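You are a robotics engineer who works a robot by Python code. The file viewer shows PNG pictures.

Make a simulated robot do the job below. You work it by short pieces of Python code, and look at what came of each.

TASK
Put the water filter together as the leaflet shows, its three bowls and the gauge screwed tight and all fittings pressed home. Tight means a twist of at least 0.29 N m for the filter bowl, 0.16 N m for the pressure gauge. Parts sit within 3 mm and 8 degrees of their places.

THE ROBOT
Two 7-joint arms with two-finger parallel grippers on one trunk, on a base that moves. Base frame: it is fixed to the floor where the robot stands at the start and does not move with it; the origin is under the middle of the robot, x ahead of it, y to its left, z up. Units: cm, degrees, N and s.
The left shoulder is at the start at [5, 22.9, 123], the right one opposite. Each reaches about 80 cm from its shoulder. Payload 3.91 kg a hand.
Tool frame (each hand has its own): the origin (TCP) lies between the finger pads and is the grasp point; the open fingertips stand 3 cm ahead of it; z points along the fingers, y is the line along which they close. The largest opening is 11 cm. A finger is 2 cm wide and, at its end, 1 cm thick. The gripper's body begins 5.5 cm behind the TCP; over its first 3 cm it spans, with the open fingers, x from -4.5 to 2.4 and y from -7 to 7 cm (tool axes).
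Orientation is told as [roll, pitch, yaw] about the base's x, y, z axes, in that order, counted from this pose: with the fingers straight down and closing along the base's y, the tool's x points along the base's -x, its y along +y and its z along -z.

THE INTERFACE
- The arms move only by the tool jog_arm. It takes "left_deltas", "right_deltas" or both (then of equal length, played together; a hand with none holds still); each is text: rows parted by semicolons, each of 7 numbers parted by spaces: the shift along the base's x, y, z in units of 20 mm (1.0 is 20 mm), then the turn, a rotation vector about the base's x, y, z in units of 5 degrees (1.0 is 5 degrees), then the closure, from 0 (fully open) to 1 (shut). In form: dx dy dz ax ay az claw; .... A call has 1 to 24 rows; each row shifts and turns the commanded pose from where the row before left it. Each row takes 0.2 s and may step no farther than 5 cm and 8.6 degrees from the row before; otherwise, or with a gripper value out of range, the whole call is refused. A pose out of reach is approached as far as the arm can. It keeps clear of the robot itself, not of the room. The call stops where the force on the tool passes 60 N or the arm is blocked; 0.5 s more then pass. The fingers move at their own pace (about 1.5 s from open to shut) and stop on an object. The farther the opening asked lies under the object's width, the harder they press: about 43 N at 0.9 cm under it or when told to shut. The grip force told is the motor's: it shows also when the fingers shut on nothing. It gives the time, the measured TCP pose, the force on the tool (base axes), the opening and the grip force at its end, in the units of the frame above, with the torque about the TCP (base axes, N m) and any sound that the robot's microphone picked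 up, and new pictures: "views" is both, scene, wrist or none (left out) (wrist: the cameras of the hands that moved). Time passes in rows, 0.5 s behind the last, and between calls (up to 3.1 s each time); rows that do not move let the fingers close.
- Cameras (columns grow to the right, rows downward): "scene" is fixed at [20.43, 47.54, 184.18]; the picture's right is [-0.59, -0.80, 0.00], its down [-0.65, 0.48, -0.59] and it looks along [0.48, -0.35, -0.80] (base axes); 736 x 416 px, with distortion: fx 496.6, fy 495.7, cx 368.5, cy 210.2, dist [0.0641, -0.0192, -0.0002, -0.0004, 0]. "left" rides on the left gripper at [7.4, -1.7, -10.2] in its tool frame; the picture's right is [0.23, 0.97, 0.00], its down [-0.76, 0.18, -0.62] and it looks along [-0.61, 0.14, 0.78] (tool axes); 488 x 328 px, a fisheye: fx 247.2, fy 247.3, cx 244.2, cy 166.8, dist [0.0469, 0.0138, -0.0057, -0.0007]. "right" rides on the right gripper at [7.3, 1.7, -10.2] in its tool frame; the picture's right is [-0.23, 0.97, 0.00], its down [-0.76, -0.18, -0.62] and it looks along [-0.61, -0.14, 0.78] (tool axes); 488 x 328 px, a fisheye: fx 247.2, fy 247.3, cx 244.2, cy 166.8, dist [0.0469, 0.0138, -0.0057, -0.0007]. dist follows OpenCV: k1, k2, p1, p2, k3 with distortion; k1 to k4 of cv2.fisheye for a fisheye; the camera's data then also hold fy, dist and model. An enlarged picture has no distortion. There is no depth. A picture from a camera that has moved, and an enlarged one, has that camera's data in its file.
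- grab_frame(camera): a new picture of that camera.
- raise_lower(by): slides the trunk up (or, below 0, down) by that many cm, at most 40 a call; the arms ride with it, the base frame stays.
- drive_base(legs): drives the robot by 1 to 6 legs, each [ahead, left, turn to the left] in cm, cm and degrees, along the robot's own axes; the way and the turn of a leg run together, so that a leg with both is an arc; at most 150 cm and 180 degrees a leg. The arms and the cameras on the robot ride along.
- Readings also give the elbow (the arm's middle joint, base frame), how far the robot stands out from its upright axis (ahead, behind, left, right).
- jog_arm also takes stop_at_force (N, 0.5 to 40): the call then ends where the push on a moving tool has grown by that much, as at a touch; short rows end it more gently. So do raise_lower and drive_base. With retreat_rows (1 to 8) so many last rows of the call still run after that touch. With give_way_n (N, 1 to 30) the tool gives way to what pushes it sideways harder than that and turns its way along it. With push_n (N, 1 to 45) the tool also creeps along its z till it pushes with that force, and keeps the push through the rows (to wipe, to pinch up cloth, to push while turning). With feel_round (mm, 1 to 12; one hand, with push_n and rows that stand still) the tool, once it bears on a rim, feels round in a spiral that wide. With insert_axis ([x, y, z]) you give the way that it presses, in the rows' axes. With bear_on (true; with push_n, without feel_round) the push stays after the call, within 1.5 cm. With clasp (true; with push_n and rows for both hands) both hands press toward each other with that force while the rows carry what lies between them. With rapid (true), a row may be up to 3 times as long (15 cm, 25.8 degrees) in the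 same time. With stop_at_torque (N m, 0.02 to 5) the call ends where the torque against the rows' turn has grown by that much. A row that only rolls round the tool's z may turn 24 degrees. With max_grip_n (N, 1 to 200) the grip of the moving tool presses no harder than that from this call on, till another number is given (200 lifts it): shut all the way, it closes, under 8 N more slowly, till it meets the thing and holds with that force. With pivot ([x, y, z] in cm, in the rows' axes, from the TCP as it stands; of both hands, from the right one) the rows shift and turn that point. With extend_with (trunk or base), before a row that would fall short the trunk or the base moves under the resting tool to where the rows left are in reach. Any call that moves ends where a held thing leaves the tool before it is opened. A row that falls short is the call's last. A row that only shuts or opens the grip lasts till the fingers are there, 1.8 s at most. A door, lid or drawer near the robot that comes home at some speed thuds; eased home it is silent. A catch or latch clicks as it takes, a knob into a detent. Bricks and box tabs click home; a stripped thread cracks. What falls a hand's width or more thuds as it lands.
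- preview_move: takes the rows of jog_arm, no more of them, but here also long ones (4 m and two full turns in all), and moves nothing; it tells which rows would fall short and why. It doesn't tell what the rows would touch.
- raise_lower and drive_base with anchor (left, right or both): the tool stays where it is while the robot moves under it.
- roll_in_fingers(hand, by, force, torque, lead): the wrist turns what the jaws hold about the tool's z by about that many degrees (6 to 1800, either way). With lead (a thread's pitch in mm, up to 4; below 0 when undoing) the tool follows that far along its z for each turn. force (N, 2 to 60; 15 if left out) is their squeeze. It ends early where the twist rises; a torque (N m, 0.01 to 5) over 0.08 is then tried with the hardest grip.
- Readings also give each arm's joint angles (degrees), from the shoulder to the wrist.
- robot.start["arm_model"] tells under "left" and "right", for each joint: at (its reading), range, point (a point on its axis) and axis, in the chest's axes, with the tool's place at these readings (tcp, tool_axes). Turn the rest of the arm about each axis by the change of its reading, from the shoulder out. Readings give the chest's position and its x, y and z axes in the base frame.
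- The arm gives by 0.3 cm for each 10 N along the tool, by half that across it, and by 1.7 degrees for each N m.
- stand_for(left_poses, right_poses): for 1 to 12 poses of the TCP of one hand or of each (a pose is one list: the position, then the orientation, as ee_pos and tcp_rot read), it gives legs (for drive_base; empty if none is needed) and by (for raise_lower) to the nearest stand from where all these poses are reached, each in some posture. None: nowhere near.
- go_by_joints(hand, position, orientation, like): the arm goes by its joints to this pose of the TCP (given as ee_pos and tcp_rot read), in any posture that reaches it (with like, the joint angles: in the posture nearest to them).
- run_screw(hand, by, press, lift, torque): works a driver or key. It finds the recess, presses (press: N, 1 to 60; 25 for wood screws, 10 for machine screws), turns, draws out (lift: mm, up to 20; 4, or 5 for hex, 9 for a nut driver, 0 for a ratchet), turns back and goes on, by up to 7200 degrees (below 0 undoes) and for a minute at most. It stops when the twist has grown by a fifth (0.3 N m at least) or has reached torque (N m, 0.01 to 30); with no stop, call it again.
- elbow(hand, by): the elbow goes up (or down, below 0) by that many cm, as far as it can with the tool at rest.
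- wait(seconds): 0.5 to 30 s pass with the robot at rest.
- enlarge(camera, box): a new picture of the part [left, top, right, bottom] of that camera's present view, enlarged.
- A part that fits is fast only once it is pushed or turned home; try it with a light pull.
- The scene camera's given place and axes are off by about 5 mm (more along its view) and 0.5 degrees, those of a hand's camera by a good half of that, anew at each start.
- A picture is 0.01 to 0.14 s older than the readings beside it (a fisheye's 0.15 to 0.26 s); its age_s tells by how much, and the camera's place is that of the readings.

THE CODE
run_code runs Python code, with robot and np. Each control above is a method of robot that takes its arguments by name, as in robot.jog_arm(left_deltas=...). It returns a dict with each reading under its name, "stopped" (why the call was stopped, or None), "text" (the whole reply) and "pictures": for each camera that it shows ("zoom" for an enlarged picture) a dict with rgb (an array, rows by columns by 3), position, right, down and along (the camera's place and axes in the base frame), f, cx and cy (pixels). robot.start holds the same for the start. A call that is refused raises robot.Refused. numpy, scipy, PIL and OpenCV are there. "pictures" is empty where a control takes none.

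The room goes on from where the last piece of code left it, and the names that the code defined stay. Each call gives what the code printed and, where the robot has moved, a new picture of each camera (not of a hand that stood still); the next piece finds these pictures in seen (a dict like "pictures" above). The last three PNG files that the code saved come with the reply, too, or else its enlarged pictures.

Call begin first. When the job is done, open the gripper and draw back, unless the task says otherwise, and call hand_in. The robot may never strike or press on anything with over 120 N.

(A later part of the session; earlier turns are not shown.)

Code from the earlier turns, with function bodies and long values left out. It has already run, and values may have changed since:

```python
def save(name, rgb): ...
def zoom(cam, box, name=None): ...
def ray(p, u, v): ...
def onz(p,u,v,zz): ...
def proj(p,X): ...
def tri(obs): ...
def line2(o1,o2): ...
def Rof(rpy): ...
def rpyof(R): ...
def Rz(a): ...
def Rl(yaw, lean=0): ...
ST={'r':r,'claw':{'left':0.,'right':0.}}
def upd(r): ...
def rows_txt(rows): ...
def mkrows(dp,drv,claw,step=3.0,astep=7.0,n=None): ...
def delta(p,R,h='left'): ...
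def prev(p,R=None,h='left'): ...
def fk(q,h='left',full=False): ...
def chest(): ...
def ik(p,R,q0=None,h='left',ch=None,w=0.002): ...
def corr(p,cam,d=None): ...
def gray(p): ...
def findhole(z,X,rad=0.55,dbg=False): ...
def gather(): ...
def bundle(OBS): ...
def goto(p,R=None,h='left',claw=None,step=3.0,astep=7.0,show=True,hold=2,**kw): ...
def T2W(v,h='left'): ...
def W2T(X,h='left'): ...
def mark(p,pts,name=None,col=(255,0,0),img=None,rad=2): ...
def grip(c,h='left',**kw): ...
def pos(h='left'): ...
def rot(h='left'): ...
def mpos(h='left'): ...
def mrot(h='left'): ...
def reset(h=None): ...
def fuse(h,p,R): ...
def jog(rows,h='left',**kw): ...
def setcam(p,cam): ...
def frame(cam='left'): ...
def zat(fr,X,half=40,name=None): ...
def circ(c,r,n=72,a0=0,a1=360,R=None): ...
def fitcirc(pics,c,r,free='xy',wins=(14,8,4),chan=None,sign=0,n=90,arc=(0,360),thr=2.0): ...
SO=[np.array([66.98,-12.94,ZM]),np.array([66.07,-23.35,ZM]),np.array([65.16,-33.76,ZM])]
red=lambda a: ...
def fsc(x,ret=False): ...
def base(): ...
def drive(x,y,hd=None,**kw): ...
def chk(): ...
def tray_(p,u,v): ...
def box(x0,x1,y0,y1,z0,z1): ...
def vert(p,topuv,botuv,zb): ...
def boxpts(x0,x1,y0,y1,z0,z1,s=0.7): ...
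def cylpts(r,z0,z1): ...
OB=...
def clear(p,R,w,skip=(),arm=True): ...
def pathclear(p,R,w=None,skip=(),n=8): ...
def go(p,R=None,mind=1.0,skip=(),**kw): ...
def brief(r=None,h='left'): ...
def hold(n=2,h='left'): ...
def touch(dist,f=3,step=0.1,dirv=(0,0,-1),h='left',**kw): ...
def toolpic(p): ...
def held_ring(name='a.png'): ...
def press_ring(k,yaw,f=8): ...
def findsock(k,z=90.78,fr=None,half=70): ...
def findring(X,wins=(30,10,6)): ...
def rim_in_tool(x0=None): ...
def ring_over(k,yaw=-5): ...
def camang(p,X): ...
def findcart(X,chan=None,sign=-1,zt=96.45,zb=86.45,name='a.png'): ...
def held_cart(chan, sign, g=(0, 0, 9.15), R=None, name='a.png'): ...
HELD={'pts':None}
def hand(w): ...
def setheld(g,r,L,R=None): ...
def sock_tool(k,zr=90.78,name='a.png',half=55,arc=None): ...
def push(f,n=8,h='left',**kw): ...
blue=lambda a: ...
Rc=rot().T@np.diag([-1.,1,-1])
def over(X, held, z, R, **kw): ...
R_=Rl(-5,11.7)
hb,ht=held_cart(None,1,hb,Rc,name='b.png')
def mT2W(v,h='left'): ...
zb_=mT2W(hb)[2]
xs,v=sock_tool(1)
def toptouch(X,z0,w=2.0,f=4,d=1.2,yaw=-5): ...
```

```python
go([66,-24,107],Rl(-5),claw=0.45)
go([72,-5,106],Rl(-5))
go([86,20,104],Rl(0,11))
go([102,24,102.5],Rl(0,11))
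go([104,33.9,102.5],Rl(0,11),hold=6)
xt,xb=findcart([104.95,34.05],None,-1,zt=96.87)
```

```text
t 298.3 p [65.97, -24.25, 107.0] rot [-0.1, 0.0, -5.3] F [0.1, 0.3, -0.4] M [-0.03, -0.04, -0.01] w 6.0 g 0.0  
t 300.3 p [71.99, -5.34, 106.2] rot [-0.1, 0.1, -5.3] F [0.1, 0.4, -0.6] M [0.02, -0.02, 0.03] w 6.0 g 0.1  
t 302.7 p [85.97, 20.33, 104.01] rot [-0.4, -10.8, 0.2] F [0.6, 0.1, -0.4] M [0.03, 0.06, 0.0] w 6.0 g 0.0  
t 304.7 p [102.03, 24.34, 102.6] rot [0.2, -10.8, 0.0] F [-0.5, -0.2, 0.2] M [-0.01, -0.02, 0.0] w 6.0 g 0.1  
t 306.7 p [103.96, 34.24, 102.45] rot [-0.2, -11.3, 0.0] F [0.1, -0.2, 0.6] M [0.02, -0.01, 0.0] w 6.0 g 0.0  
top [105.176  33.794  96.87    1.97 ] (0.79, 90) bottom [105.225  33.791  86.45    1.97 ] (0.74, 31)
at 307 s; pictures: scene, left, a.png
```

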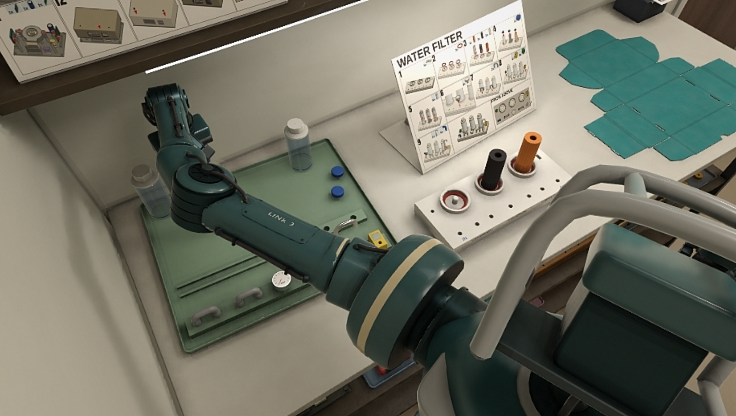

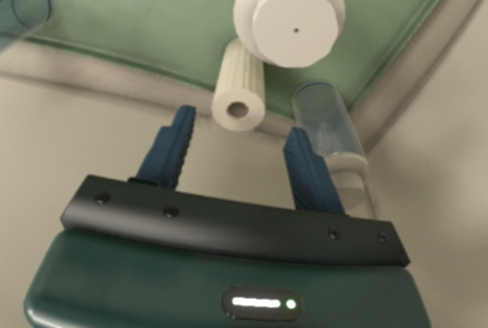

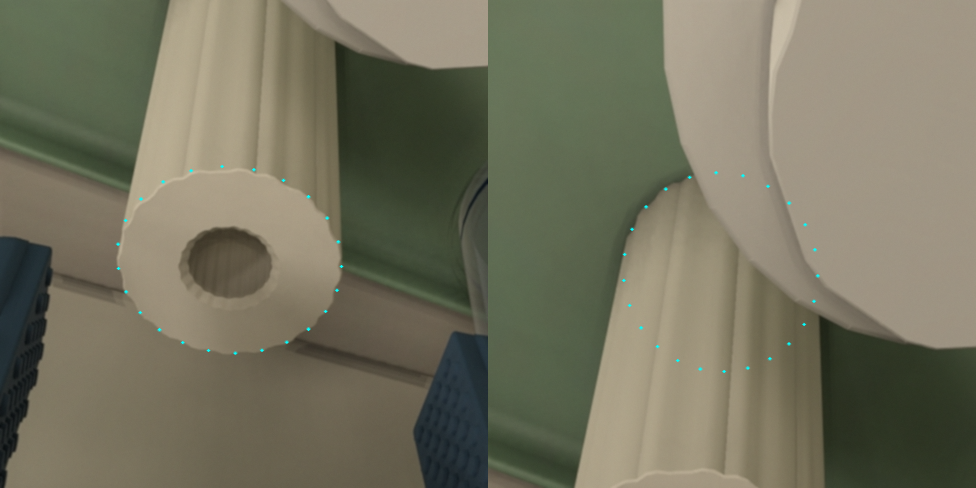

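```python
Xw=np.array([105.2,33.8]); OB['white']=(105.2,33.8,2.1,96.9); R_=Rl(0,11)
go([Xw[0]-0.25,Xw[1],98.5],R_,skip=('white',),step=1.2,hold=3,stop_at_force=5)
go([Xw[0]-0.25,Xw[1],96.4],R_,skip=('white',),step=0.8,hold=5,stop_at_force=5)
xt,xb=findcart(Xw,None,-1,zt=96.87); print(W2T(xt))
```

```text
t 309.1 p [104.81, 33.47, 98.54] rot [0.1, -10.8, -0.1] F [-0.4, 0.4, 0.8] M [0.0, -0.05, 0.0] w 6.0 g 0.1  
t 311.1 p [104.88, 33.67, 96.46] rot [0.1, -10.8, -0.1] F [-0.2, 0.1, 0.4] M [0.02, -0.03, 0.01] w 6.0 g 0.0  
top [105.537  34.023  96.87    1.97 ] (1.0, 2) bottom [105.195  34.109  86.45    1.97 ] (0.56, 32)
[-0.668  0.282 -0.328]
at 311 s; pictures: scene, left, a.png
```

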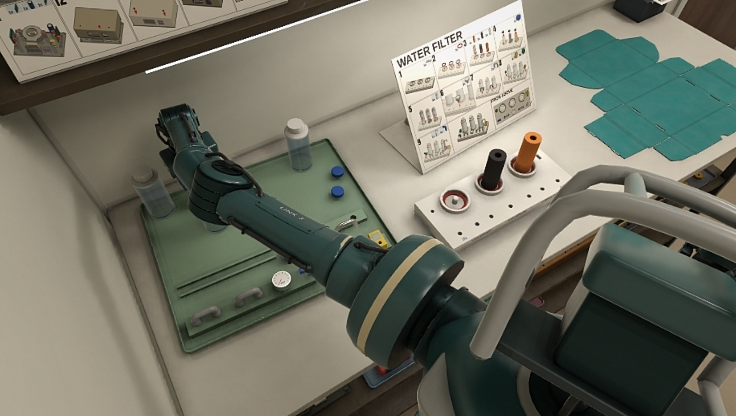

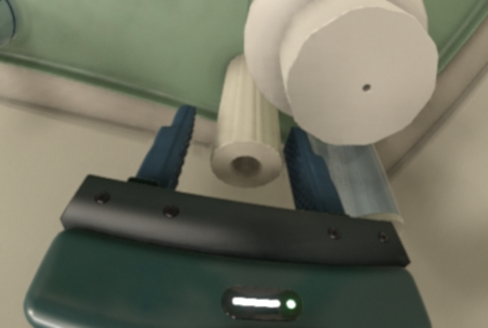

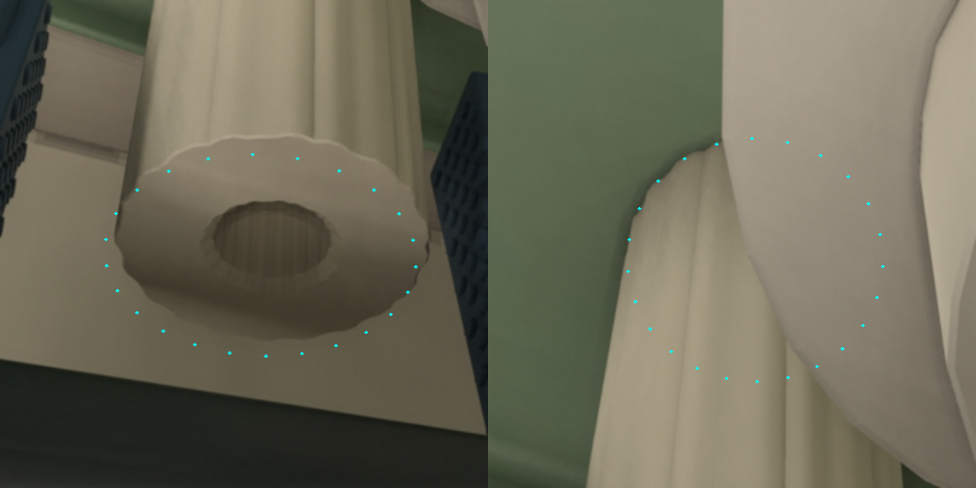

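```python
def bore(X,z,sign=1):
    fr=frame(); v=zat(fr,[X[0],X[1],z],45)
    x,q=fitcirc([v],[X[0],X[1],z],1.97,'xy',sign=0,wins=(30,12,5),thr=0.8); print('outer',x,q)
    mark(v,circ(x[:3],1.97,24),'a.png',col=(0,255,255),rad=1); return x[:3],q
xt,q=bore([105.2,34.1],96.87); print(W2T(xt))
goto(pos()+[0,W2T(xt)[1],0],None,hold=5)
xt,q=bore(xt,96.87); print(W2T(xt))
```

```text
outer [105.135  34.087  96.87    1.97 ] (0.33, 76)
[-0.273  0.345 -0.404]
t 312.4 p [104.99, 33.89, 96.5] rot [0.1, -10.8, -0.1] F [-0.8, 0.3, 0.8] M [-0.02, -0.02, 0.0] w 6.0 g 0.0  
outer [105.092  34.068  96.87    1.97 ] (0.38, 71)
[-0.191  0.042 -0.399]
at 312 s; pictures: scene, left, a.png
```

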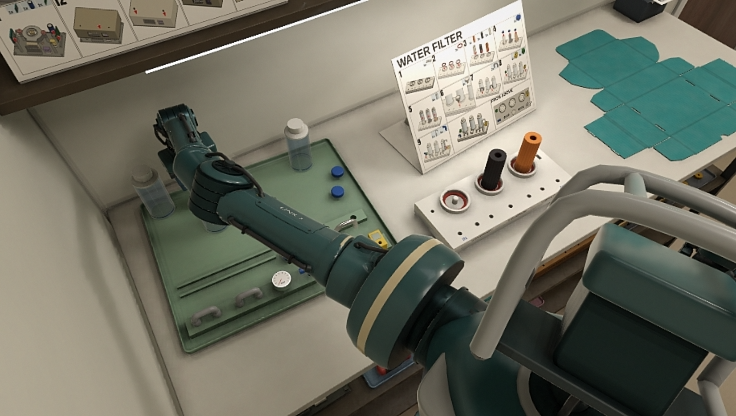

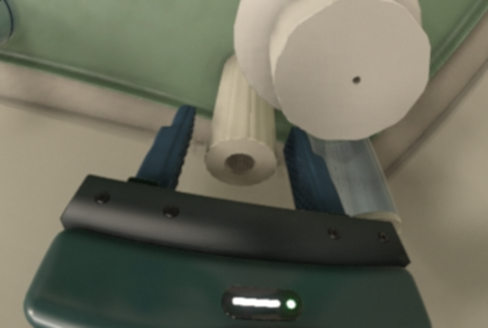

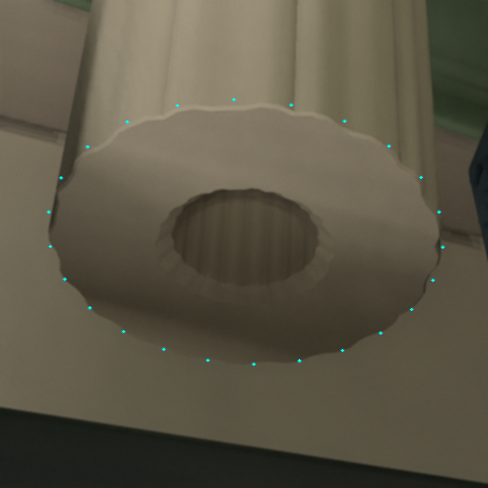

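```python
g0=W2T([xt[0],xt[1],86.45]); Rc=rot().T@np.diag([-1.,1,-1]); del OB['white']
grip(1.0,max_grip_n=25); hold(2); brief()
goto(pos()+[0,0,3],None,step=0.8,hold=2)
setheld(g0,2.0,10.4,Rc)
go([103,23,101],Rl(0,11),step=2)
go([90,18,102],Rl(0,11),hold=4)
hb,ht=held_cart(None,-1,g0,Rc)
```

```text
t 313.8 p [104.99, 33.88, 96.5] rot [0.1, -10.8, -0.1] F [0.2, -0.3, 0.8] M [-0.01, -0.03, 0.0] w 3.92 g 24.1  
t 314.3 p [104.99, 33.88, 96.5] rot [0.1, -10.8, -0.1] F [-0.4, 0.3, -0.8] M [-0.02, -0.02, 0.02] w 3.92 g 24.3  
t 315.7 p [104.92, 34.07, 99.38] rot [0.1, -10.8, -0.1] F [-0.7, 0.4, 0.0] M [0.01, -0.03, 0.0] w 3.92 g 23.7  
t 317.4 p [102.84, 23.13, 100.94] rot [-0.2, -11.2, 0.0] F [1.0, 0.2, 0.8] M [0.06, 0.0, -0.01] w 3.92 g 24.4  
t 319.3 p [90.09, 17.93, 102.21] rot [-0.3, -11.2, 0.1] F [0.1, 0.1, 0.5] M [-0.03, 0.0, -0.03] w 3.92 g 23.8  
held bottom [1.723 0.039 9.844] (0.56, 82) top [-0.179 -0.012 -0.401] (0.64, 67) tilt [-0.42   0.309]
at 319 s; pictures: scene, left, a.png
```

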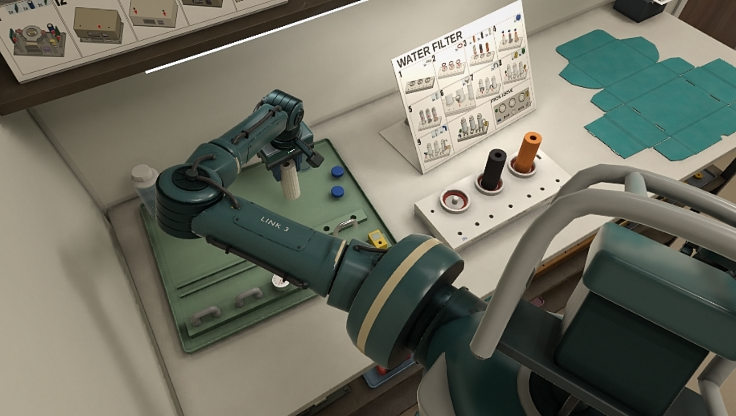

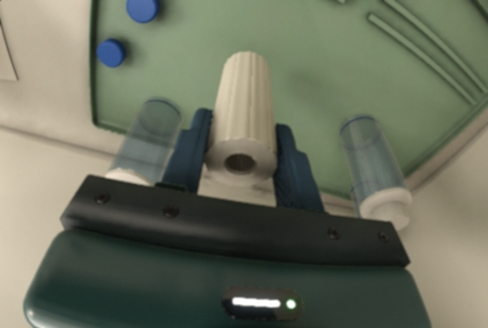

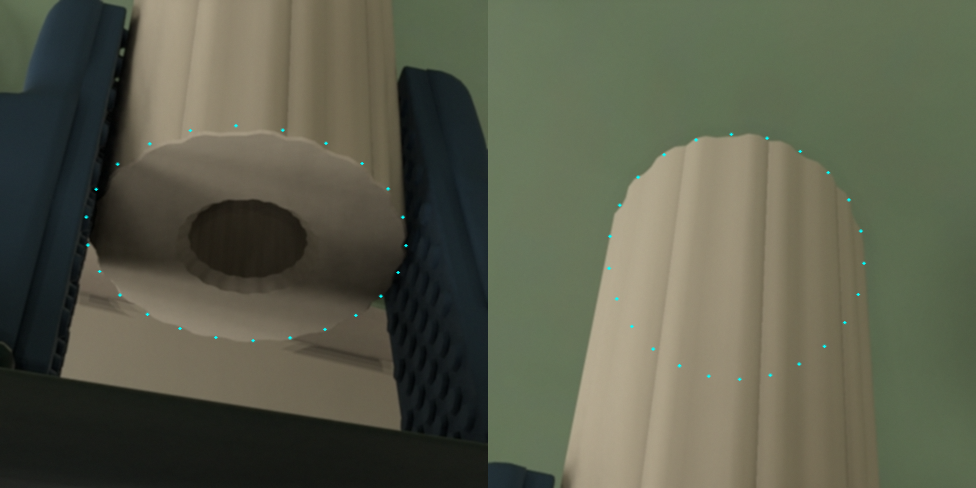

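```python
R_=Rl(-5,10.8)
go([78,3,104.5],R_)
go(np.r_[SO[0][:2],94.5]-R_@hb,R_,hold=6)
xs,v=sock_tool(0)
over(xs,hb,92.0,R_,step=1,hold=6)
xs,v=sock_tool(0); print('err',xs-T2W(hb))
if np.linalg.norm((xs-T2W(hb))[:2])>0.05:
    over(xs,hb,91.9,R_,hold=5); xs,v=sock_tool(0); print('err',xs-T2W(hb))
```

```text
(off the aim by [ 0.04  0.21 -0.4 ] )
t 321.4 p [78.04, 3.21, 104.1] rot [0.2, -11.1, -4.8] F [-0.9, -0.3, 0.8] M [0.01, 0.02, 0.01] w 3.92 g 24.6  
t 324.1 p [66.85, -13.3, 104.68] rot [-0.2, -10.7, -5.3] F [-0.2, 0.6, 0.7] M [-0.02, -0.01, -0.01] w 3.92 g 24.4  
socket 0 [-0.054  0.226] (0.9, 58) [-0.061  0.236] (1.0, 24)
t 326.0 p [66.89, -12.7, 102.08] rot [-0.2, -10.7, -5.3] F [-0.6, 0.1, -0.2] M [0.02, -0.01, 0.02] w 3.92 g 24.0  
socket 0 [-0.136  0.06 ] (0.84, 50) [-0.151  0.092] (1.0, 37)
err [-0.147 -0.193 -1.284]
t 327.3 p [66.66, -12.95, 102.04] rot [-0.2, -10.8, -4.8] F [0.3, 1.0, -0.4] M [0.01, 0.0, -0.02] w 3.92 g 24.1  
socket 0 [-0.015  0.108] (0.9, 48) [-0.027  0.138] (1.0, 37)
err [ 0.146  0.053 -1.166]
at 327 s; pictures: scene, left, a.png
```

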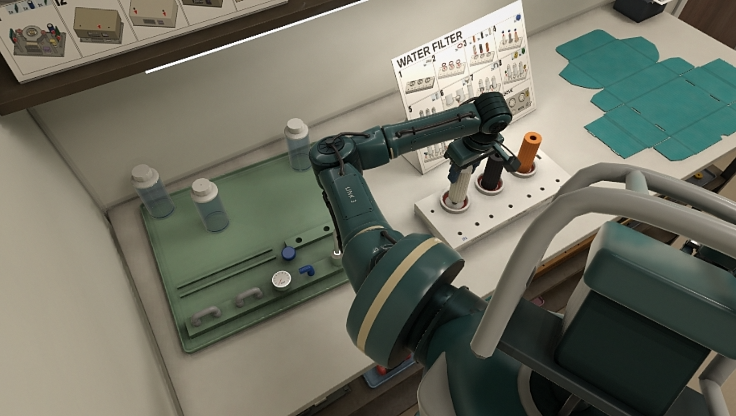

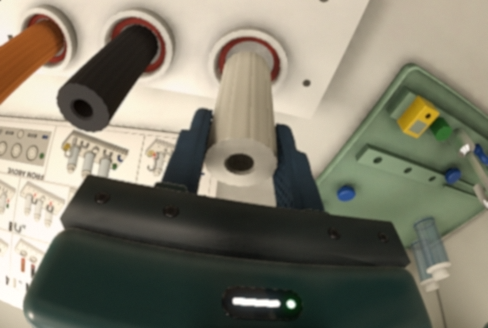

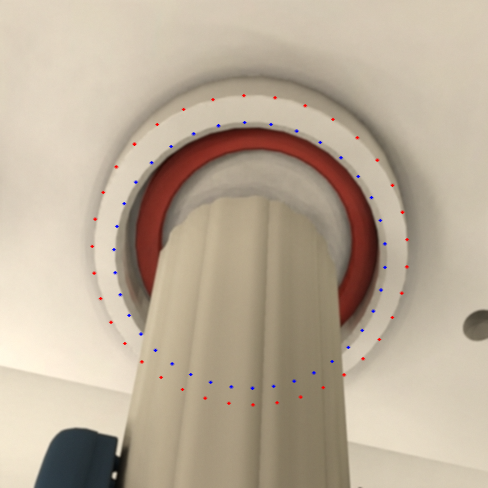

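```python
goto(pos()+[0.08,0.04,0],None,hold=3)
r=touch(2.9,f=8,step=0.125); zb_=mT2W(hb)[2]; print('bottom z',zb_)
if zb_>89.85:
    r=touch(0.6,f=9,step=0.08); zb_=mT2W(hb)[2]; print('bottom z',zb_)
xs,v=sock_tool(0)
```

```text
t 328.2 p [66.86, -12.76, 102.0] rot [-0.1, -10.8, -4.8] F [1.4, 0.0, 0.1] M [-0.01, -0.02, 0.02] w 3.92 g 24.1  
t 333.7 p [66.68, -12.9, 99.73] rot [0.0, -10.7, -4.9] F [-1.1, -0.1, -0.2] M [0.0, -0.01, -0.02] w 3.92 g 24.5 STOP: stopped in row 24 (left hand): the force on the tool changed by as much as was asked; the commanded pose now lies on the row's line, as far along as t 
bottom z 89.73737347166066
socket 0 [0.017 0.136] (0.98, 58) [0.01  0.154] (0.85, 60)
at 334 s; pictures: scene, left, a.png
```

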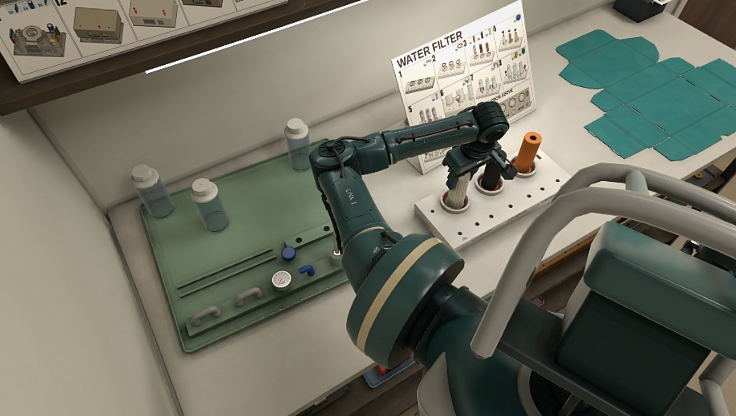

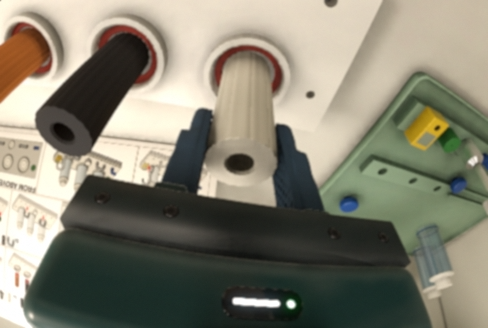

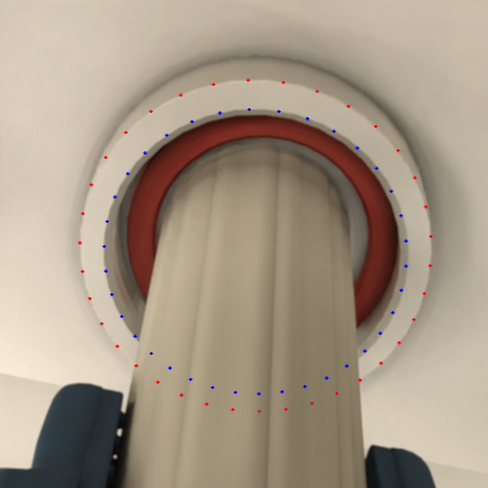

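```python
grip(0.4); hold(2); HELD['pts']=None
OB['c0']=(SO[0][0],SO[0][1],2.1,100.1)
goto(pos()+[-0.5,0,6.0],None,step=1.5,hold=1)
print('white',toptouch(SO[0],103.7))
go([74,10,106],Rl(-5),claw=0.5)
r=drive(19.4,14.5)
go([85,7,97],Rl(-5),hold=6)
fr=frame(); CAP={'B':np.array([87.3,7.14,88.55]),'C':np.array([92.5,3.4,88.55]),'A':np.array([79.03,26.05,88.55])}
save('a.png',np.hstack([mark(zat(fr,CAP[k],40),circ(CAP[k],1.6,24),rad=1) for k in 'BC']))
```

```text
t 334.6 p [66.69, -12.91, 99.7] rot [0.0, -10.7, -4.9] F [-0.4, -0.2, 0.4] M [-0.03, 0.0, 0.02] w 6.64 g 0.0  
t 336.5 p [66.32, -12.94, 105.57] rot [-0.1, -10.7, -4.9] F [0.8, -0.4, 0.2] M [-0.01, -0.02, -0.01] w 6.64 g 0.1  
t 341.5 p [67.02, -13.08, 103.03] rot [0.1, 0.3, -4.9] F [0.6, 0.1, 0.6] M [0.0, 0.01, 0.03] w 2.01 g 0.3 STOP: stopped in row 10 (left hand): the force on the tool changed by as much as was asked; the commanded pose now lies on the row's line, as far along as t 
white 100.03
t 344.3 p [73.94, 9.58, 106.01] rot [0.2, 0.3, -5.3] F [-0.7, -0.2, 0.1] M [0.03, 0.01, 0.0] w 5.53 g 0.0  
t 345.7 p [73.0, -0.01, 106.13] rot [0.3, 0.3, -5.2] F [-0.3, 1.3, 0.2] M [0.02, -0.03, 0.01] w 5.53 g 0.0  
base [19.25, 14.45, -75.6]
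t 348.8 p [85.04, 7.05, 96.71] rot [-0.1, 0.0, -5.2] F [-0.3, 0.4, 1.2] M [-0.04, 0.0, -0.02] w 5.53 g 0.0
at 349 s; pictures: scene, right, left, a.png
```

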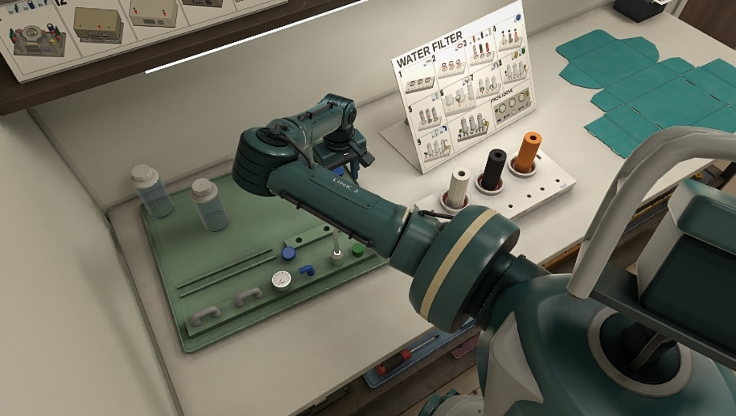

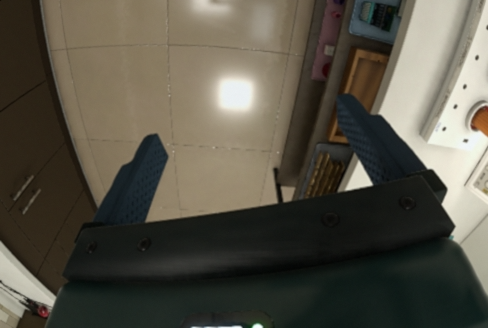

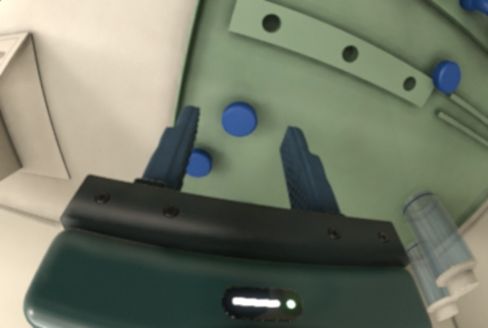

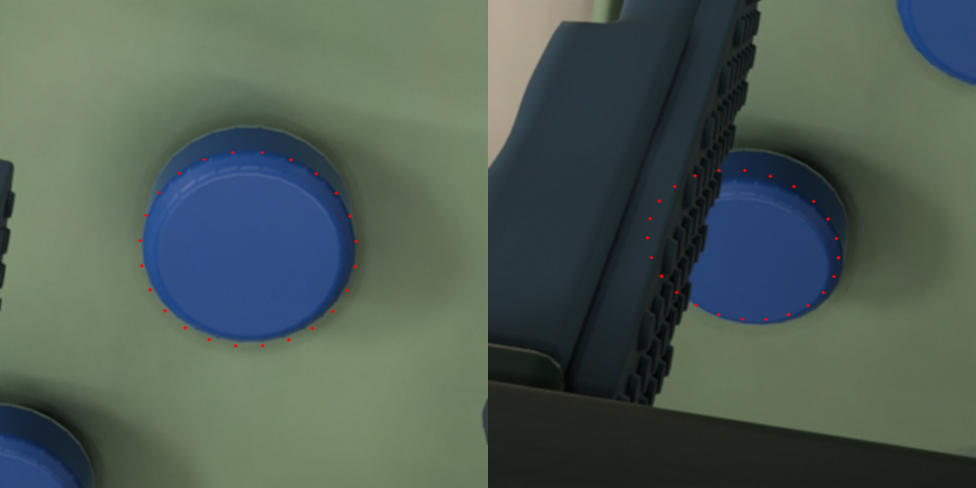

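```python
blue=lambda a:a[...,2]-a[...,1]
vA=zat(fr,CAP['B'],40)
go([88.5,7.2,93.5],Rl(-5),hold=6)
vB=zat(frame(),CAP['B'],45)
go([87.3,7.2,93.5],Rl(-60),hold=6)
vC=zat(frame(),CAP['B'],45)
def arcpts(p,c,r,rel,chan,sign,w=12,n=40):
    a=camang(p,c); return (p,(a+rel[0],a+rel[1]))
res=[]
for v in (vA,vB,vC):
    a=camang(v,CAP['B'])
    xf,qf=fitcirc([v],CAP['B']-[0,0,0.25],1.57,'xyr',chan=blue,sign=-1,wins=(20,8,4),arc=(a+90,a+270))
    xn,qn=fitcirc([v],np.r_[xf[:2],87.35],xf[3],'z',chan=blue,sign=-1,wins=(20,8,4),arc=(a-70,a+70))
    xi,qi=fitcirc([v],np.r_[xf[:2],88.55],1.35,'xyr',sign=0,wins=(8,4),thr=0.7)
    print(xf,qf,xn,qn,xi,qi); res.append(mark(v,np.vstack([circ(xf[:3],xf[3],24),circ(xn[:3],xn[3],24),circ(xi[:3],xi[3],24)]),rad=1))
save('a.png',np.hstack(res))
```

```text
t 350.5 p [88.48, 7.15, 93.4] rot [-0.1, 0.0, -5.2] F [0.4, 0.9, -0.7] M [-0.03, 0.0, 0.0] w 5.53 g 0.1  
t 353.4 p [87.29, 7.03, 93.52] rot [-0.1, -0.2, -59.8] F [-0.8, -0.6, -0.5] M [-0.03, 0.01, -0.01] w 5.53 g 0.1  
[87.375  7.148 88.3    1.589] (1.0, 90) [87.375  7.148 87.508  1.589] (1.0, 90) [87.356  7.153 88.55   1.345] (0.82, 72)
[87.401  7.201 88.3    1.584] (0.97, 90) [87.401  7.201 87.522  1.584] (1.0, 86) [87.417  7.213 88.55   1.326] (0.68, 73)
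[87.434  7.23  88.3    1.57 ] (1.0, 90) [87.434  7.23  87.469  1.57 ] (1.0, 77) [87.473  7.225 88.55   1.382] (0.71, 70)
at 353 s; pictures: scene, left, a.png
```

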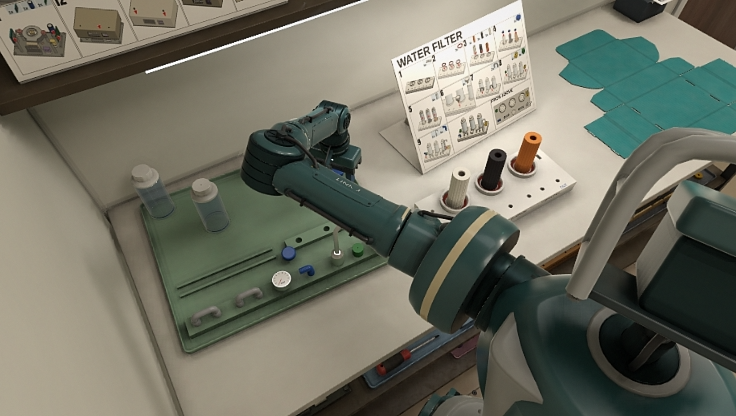

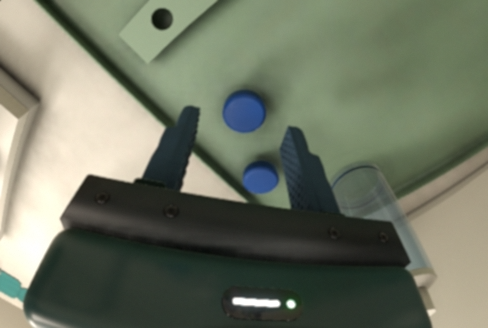

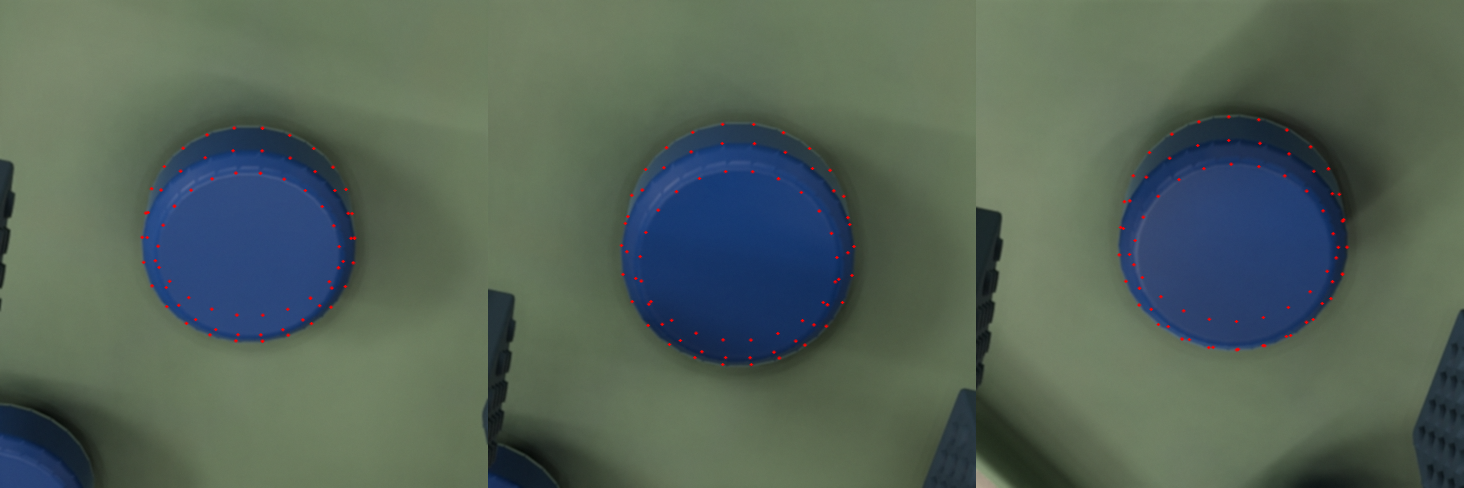

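```python
def findcap(X,zs=88.3,name='a.png'):
    fr=frame(); v=zat(fr,[X[0],X[1],zs],45); a=camang(v,X)
    x,q=fitcirc([v],[X[0],X[1],zs],1.58,'xy',chan=blue,sign=-1,wins=(30,10,4),arc=(a+90,a+270))
    xn,qn=fitcirc([v],np.r_[x[:2],zs-0.8],1.58,'xy',chan=blue,sign=-1,wins=(12,6,4),arc=(a-75,a+75))
    mark(v,np.vstack([circ(x[:3],1.58,24),circ(xn[:3],1.58,24)]),name,rad=1)
    print('cap',x[:3],q,xn[:3],qn)
    if q[1]<45 or q[0]<0.5: raise RuntimeError('cap not found')
    return np.r_[(x[:2]+xn[:2])/2,zs]
def pickcap(k,yaw=-5):
    R_=Rl(yaw); X=CAP[k]
    go([X[0],X[1],93],R_,claw=0.58,hold=6,skip=('cap'+k,))
    X=findcap(X)
    go([X[0],X[1],90.45],R_,hold=6,step=0.8,skip=('cap'+k,),stop_at_force=4)
    for i in range(3):
        X=findcap(X); e=W2T(X); print('in tool',e)
        if abs(e[1])<0.06 and abs(e[0])<0.2: break
        if np.linalg.norm(e[:2])>0.6: raise RuntimeError('moved')
        goto(pos()+rot()@np.r_[e[:2]*0.8,0],None,hold=5,show=False)
    grip(1.0,max_grip_n=15); hold(2); brief(); OB.pop('cap'+k)
    goto(pos()+[0,0,3],None,step=0.8,hold=3)
    return e
def held_cap(e,name='a.png'):
    tv=toolpic(zat(frame(),T2W(e),45)); a=camang(tv,e)
    x,q=fitcirc([tv],e,1.58,'xy',chan=blue,sign=-1,wins=(20,10,4),arc=(a+125,a+235))
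    xn,qn=fitcirc([tv],np.r_[x[:2],e[2]+0.8],1.58,'xy',chan=blue,sign=-1,wins=(12,6,4),arc=(a-55,a+55))
    xi,qi=fitcirc([tv],np.r_[x[:2],e[2]-0.25],1.34,'xy',sign=0,wins=(6,4),thr=0.7)
    mark(tv,np.vstack([circ(x[:3],1.58,24),circ(xn[:3],1.58,24),circ(xi[:3],1.34,24)]),name,rad=1)
    print('held cap',x[:3],q,xn[:3],qn,xi[:3],qi); return np.r_[(x[:2]+xn[:2])/2,e[2]+1.85]
CAP['B']=np.array([87.4,7.2,88.55])
e=pickcap('B'); hc=held_cap(e)
```

```text
t 356.3 p [87.33, 7.14, 92.96] rot [0.0, -0.1, -5.1] F [0.1, 0.1, 0.1] M [-0.01, -0.01, -0.01] w 4.6 g 0.1  
cap [87.417  7.219 88.3  ] (1.0, 90) [87.426  7.224 87.5  ] (1.0, 87)
t 358.8 p [87.36, 7.28, 90.38] rot [0.0, -0.1, -5.1] F [-0.1, 0.1, 0.2] M [0.01, -0.01, -0.03] w 4.6 g 0.0  
cap [87.398  7.23  88.3  ] (1.0, 90) [87.406  7.236 87.5  ] (0.99, 79)
in tool [-0.004  0.001  2.142]
t 360.4 p [87.36, 7.28, 90.38] rot [0.0, -0.1, -5.1] F [-0.3, 0.7, 0.2] M [0.0, 0.01, 0.0] w 3.11 g 12.1  
t 360.8 p [87.36, 7.28, 90.38] rot [0.0, -0.1, -5.1] F [-0.1, 0.2, 1.2] M [0.03, -0.01, -0.02] w 3.11 g 12.4  
t 362.3 p [87.55, 7.26, 93.33] rot [0.0, -0.1, -5.1] F [0.1, 0.3, 1.0] M [0.05, 0.0, -0.03] w 3.11 g 12.2  
held cap [0.001 0.023 2.142] (1.0, 90) [0.007 0.028 2.942] (1.0, 90) [0.059 0.011 1.892] (0.55, 56)
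at 362 s; pictures: scene, left, a.png
```

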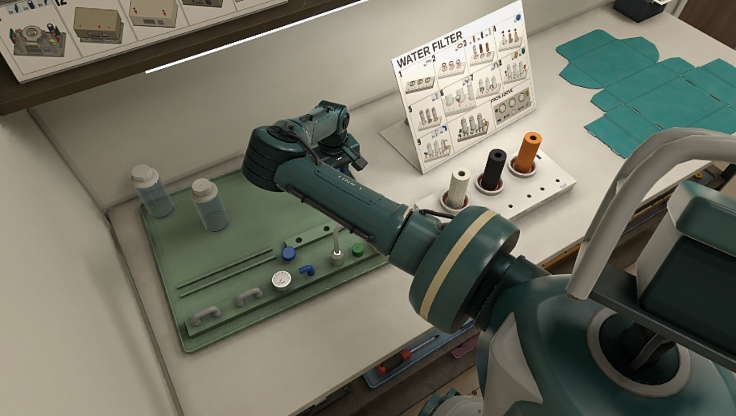

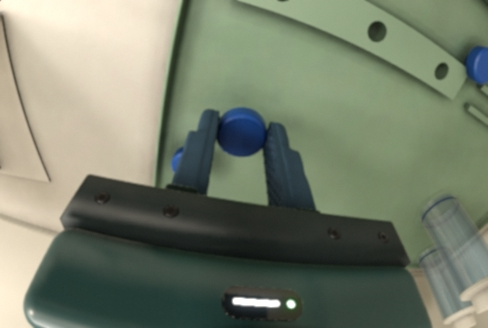

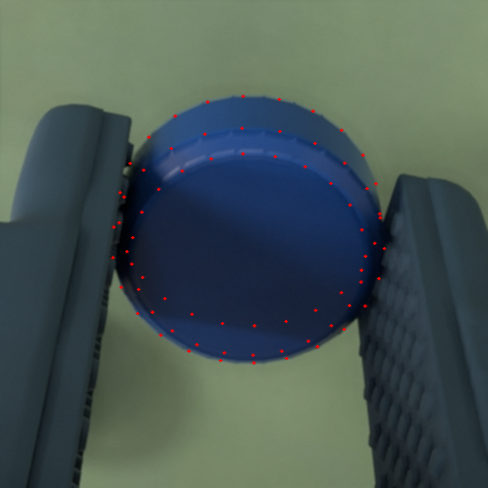

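```python
ZC=100.05
def carttop(k,name='a.png',span=100,X0=None):
    fr=frame(); X=np.r_[(SO[k] if X0 is None else X0)[:2],ZC]; v=zat(fr,X,45); a=camang(v,X); best=None
    for dx in(-0.2,0,0.2):
        x,q=fitcirc([v],X+[dx,0,0],1.95,'xy',sign=0,wins=(12,7,5),thr=0.6,arc=(a-span,a+span))
        if best is None or q[0]*q[1]>best[1][0]*best[1][1]: best=(x,q)
    x,q=best
    xi,qi=fitcirc([v],x[:3]-[0,0,0.0],0.87,'xy',sign=0,wins=(8,5),thr=0.6,arc=(a-80,a+80))
    print('cart top',x[:2]-SO[k][:2],q,'bore',xi[:2]-SO[k][:2],qi)
    mark(v,np.vstack([circ(x[:3],1.95,24),circ(xi[:3],0.87,16)]),name,rad=1,col=(0,255,0)); return x[:3],xi[:3]
def cap_over(k,hc):
    setheld(hc,1.6,2.0); R_=Rl(-5)
    go([SO[k][0]+1,SO[k][1]+3,108],R_)
    go(np.r_[SO[k][:2],104]-R_@hc,R_,hold=6)
    xt,xi=carttop(k,'b.png',110)
    over(xt,hc,ZC+0.6,R_,hold=6,step=1)
    xt,xi=carttop(k,'a.png',65,xt); e=xt-T2W(hc); print('err',e); return xt
go([80,2,102],Rl(-5)); go([71,-6,108],Rl(-5))
xt=cap_over(2,hc)
```

```text
t 363.9 p [79.92, 1.76, 102.14] rot [0.0, -0.2, -5.1] F [0.0, -0.5, -0.1] M [-0.02, 0.04, -0.02] w 3.11 g 12.2  
t 365.4 p [70.96, -6.15, 108.27] rot [0.0, -0.2, -5.1] F [0.0, 0.2, 0.6] M [-0.03, 0.0, -0.01] w 3.11 g 12.6  
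t 367.7 p [65.89, -30.54, 108.02] rot [0.0, 0.0, -4.6] F [0.1, 0.1, -0.3] M [-0.01, -0.04, 0.01] w 3.11 g 12.1  
t 369.4 p [65.1, -33.86, 107.84] rot [0.0, 0.1, -5.1] F [0.3, 0.4, -0.6] M [0.04, 0.02, -0.04] w 3.11 g 11.9  
cart top [ 0.011 -0.135] (0.48, 86) bore [ 0.125 -0.158] (0.55, 78)
t 371.5 p [65.03, -33.98, 104.45] rot [0.0, 0.1, -5.1] F [0.1, 0.1, 0.5] M [0.0, 0.04, 0.01] w 3.11 g 12.6  
cart top [-0.054  0.087] (0.44, 87) bore [-0.013  0.108] (0.58, 53)
err [-0.048  0.26  -0.569]
at 372 s; pictures: scene, left, b.png, a.png
```

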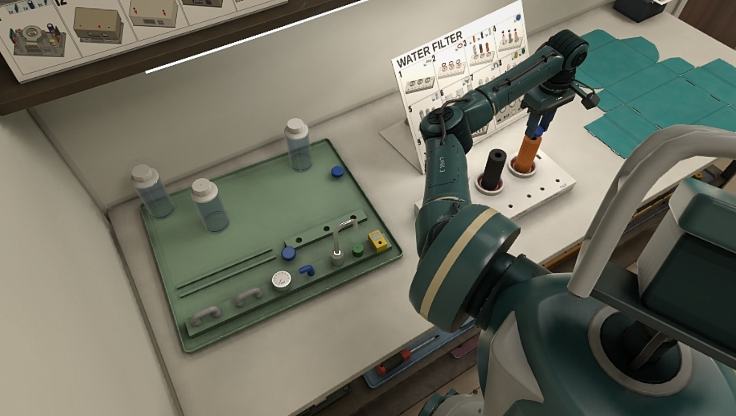

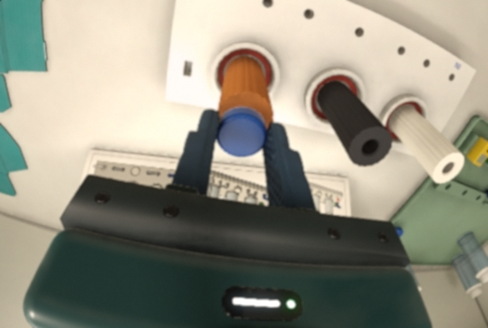

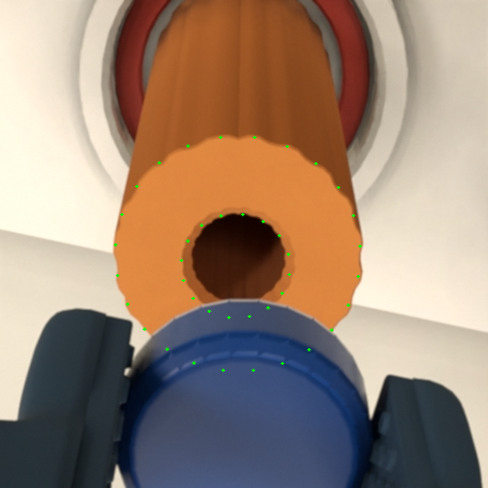

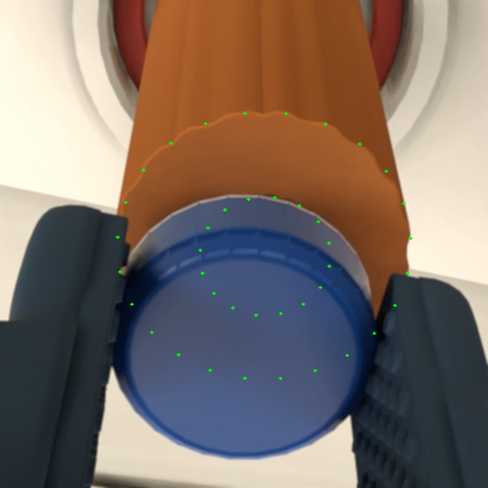

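```python
def nudge(e,hold=5): return jog([list(np.array(e)/2)+[0,0,0,ST['claw']['left']]]+[[0]*6+[ST['claw']['left']]]*hold)
def cap_servo(k,hc,xt):
    for i in range(5):
        xt,xi=carttop(k,'a.png',70,xt); e=xt-T2W(hc); print('err',e)
        if np.linalg.norm(e[:2])<0.07: return True
        nudge([e[0]*0.8,e[1]*0.8,0])
    return np.linalg.norm(e[:2])<0.12
if cap_servo(2,hc,xt):
    r=touch(2.0,f=6,step=0.1,max_grip_n=25); print('stem tip z',mT2W(hc)[2])
    v=zat(frame(),T2W([0,0,3]),45); save('b.png',v['rgb'])
```

```text
cart top [-0.058  0.092] (0.45, 84) bore [-0.011  0.15 ] (0.6, 53)
err [-0.052  0.265 -0.569]
cart top [-0.114  0.023] (0.41, 83) bore [-0.049 -0.02 ] (0.46, 54)
err [-0.106  0.03  -0.554]
cart top [-0.084  0.001] (0.51, 70) bore [-0.048 -0.111] (0.49, 55)
err [-0.031 -0.015 -0.564]
t 378.9 p [65.14, -33.57, 103.2] rot [-0.1, 0.1, -5.1] F [-1.3, -0.4, 1.1] M [-0.06, 0.0, 0.03] w 3.05 g 24.7 STOP: stopped in row 20 (left hand): the force on the tool changed by as much as was asked; the commanded pose now lies on the row's line, as far along as t 
stem tip z 99.20787948938325
at 379 s; pictures: scene, left, a.png, b.png
```

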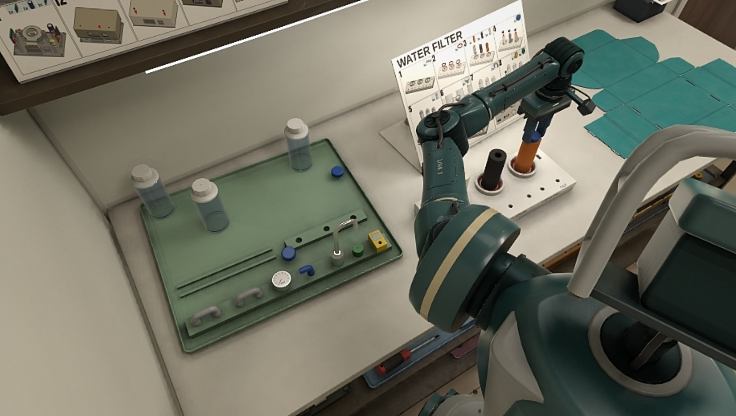

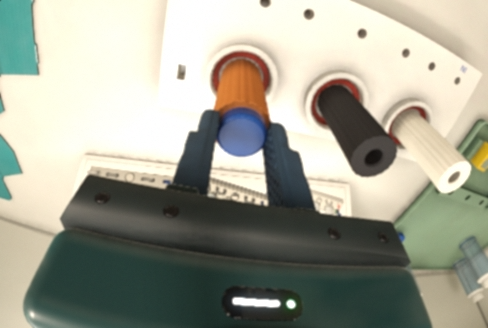

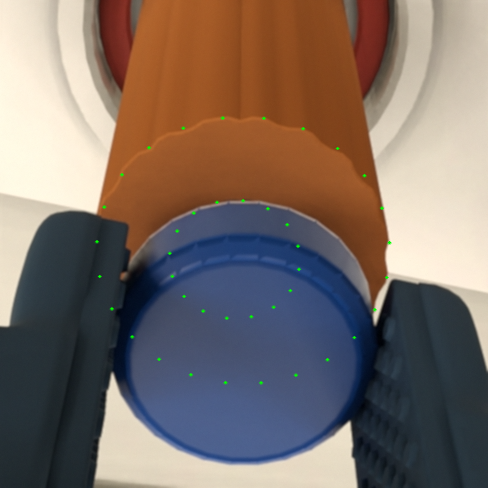

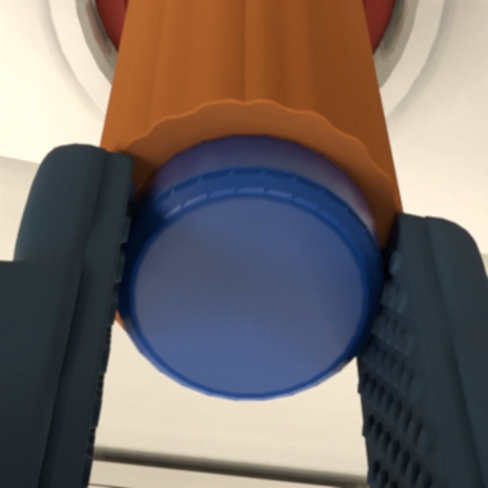

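```python
def release(w):
    c=1-w/11; r=grip(c); hold(1); HELD['pts']=None; return r
def press_top(X,ztop,f=25,w=0.6,yaw=-5,n=10):
    R_=Rl(yaw)
    goto([X[0],X[1],ztop+3.8],R_,show=False,hold=1)
    grip(1-w/11); 
    touch(1.6,f=4,step=0.08); z0=mpos()[2]-3
    r=push(f,n=n); z1=mpos()[2]-3
    print('top before',z0,'under load',z1)
    goto(pos()+[0,0,1.5],None,hold=1,show=False)
    return z0,z1
Xc=T2W(hc)
release(4.6)
goto(pos()+[0,0,1.8],None,show=False)
press_top(Xc,101.1)
goto(pos()+[0,0,2.5],None,claw=0.58,hold=5)
v=zat(frame(),[Xc[0],Xc[1],100.5],45); save('a.png',v['rgb'])
```

```text
t 379.6 p [65.12, -33.5, 103.06] rot [-0.1, 0.1, -5.1] F [0.6, 0.6, 2.5] M [0.01, 0.01, 0.03] w 4.62 g 0.1  
t 383.1 p [65.19, -33.65, 104.92] rot [-0.1, 0.1, -4.7] F [0.4, -0.4, 0.2] M [0.02, -0.02, 0.01] w 0.62 g 0.1  
t 386.0 p [65.12, -33.74, 104.14] rot [0.0, 0.1, -4.7] F [-0.5, 1.4, 1.2] M [0.04, 0.04, -0.03] w 0.63 g 0.0 STOP: stopped in row 12 (left hand): the force on the tool changed by as much as was asked; the commanded pose now lies on the row's line, as far along as t 
t 388.1 p [65.1, -33.73, 104.13] rot [-0.4, 0.0, -4.7] F [1.8, 0.6, 23.9] M [0.21, -0.04, 0.0] w 0.64 g 0.0  
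top before 101.14 under load 101.13
  (off the aim by [ 0.06 -0.04 -1.47] )
t 390.0 p [65.24, -33.76, 106.83] rot [0.0, 0.1, -4.7] F [-0.2, -0.5, 0.6] M [0.0, -0.01, 0.01] w 4.63 g 0.0
at 390 s; pictures: scene, left, a.png
```

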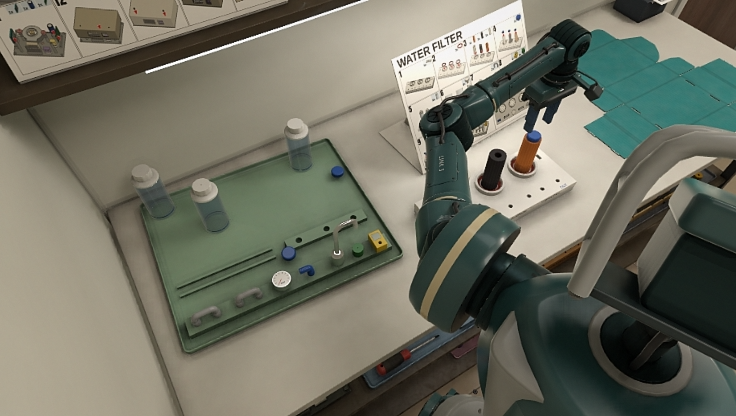

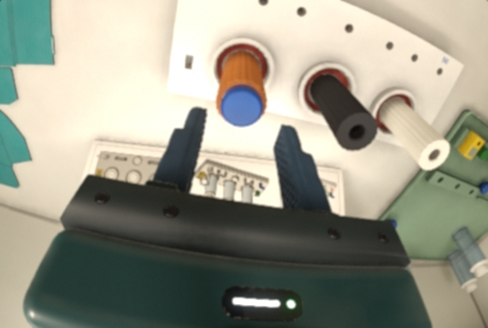

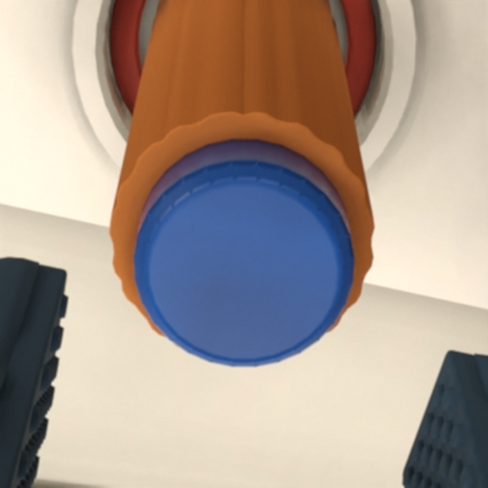

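```python
OB['c2']=(SO[2][0],SO[2][1],2.1,101.2)
go([71,-8,107],Rl(-20))
go([84,3,100],Rl(-70))
go([92.4,3.4,97],Rl(-98),hold=5)
CAP['C']=findcap(CAP['C'])
e=pickcap('C',-98); hc=held_cap(e)
```

```text
t 392.4 p [71.03, -7.9, 106.73] rot [0.0, 0.3, -20.1] F [0.5, 0.5, -0.1] M [0.0, 0.04, 0.02] w 4.63 g 0.0  
t 394.4 p [83.88, 3.11, 100.07] rot [0.2, 0.0, -70.2] F [0.5, -0.4, 0.2] M [-0.03, -0.02, 0.0] w 4.63 g 0.1  
t 396.3 p [92.53, 3.49, 97.09] rot [0.0, -0.1, -98.1] F [1.2, 0.7, -0.9] M [0.01, -0.04, -0.01] w 4.63 g 0.1  
cap [92.903  3.542 88.3  ] (1.0, 90) [92.904  3.544 87.5  ] (0.95, 77)
t 398.0 p [92.84, 3.33, 92.91] rot [0.0, -0.1, -98.1] F [-0.3, -0.3, 0.0] M [0.0, -0.02, -0.01] w 4.63 g 0.0  
cap [92.987  3.456 88.3  ] (1.0, 90) [92.986  3.475 87.5  ] (1.0, 76)
t 400.4 p [92.78, 3.44, 90.34] rot [0.0, -0.1, -98.1] F [-0.5, 0.3, 0.0] M [0.0, -0.03, 0.0] w 4.63 g 0.0  
cap [93.037  3.498 88.3  ] (1.0, 90) [93.04   3.508 87.5  ] (1.0, 68)
in tool [0.052 0.125 2.122]
cap [93.023  3.437 88.3  ] (1.0, 90) [93.027  3.446 87.5  ] (1.0, 64)
in tool [-0.04   0.073  2.116]
cap [92.961  3.49  88.3  ] (0.99, 90) [92.963  3.495 87.5  ] (1.0, 66)
in tool [ 0.017 -0.015  2.106]
t 404.8 p [92.97, 3.45, 90.31] rot [0.0, -0.1, -98.1] F [0.1, -0.8, -0.1] M [0.02, -0.01, -0.01] w 3.04 g 12.5  
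t 405.3 p [92.96, 3.45, 90.31] rot [0.0, -0.1, -98.1] F [0.7, -0.6, -0.7] M [0.02, 0.04, -0.04] w 3.04 g 12.4  
t 406.8 p [93.03, 3.53, 93.52] rot [0.0, -0.1, -98.1] F [-0.1, 0.2, -0.3] M [0.03, 0.02, 0.03] w 3.04 g 12.9  
held cap [-0.071  0.031  2.106] (1.0, 90) [-0.044  0.036  2.906] (1.0, 90) [-0.086  0.041  1.856] (0.67, 81)
at 407 s; pictures: scene, left, a.png
```

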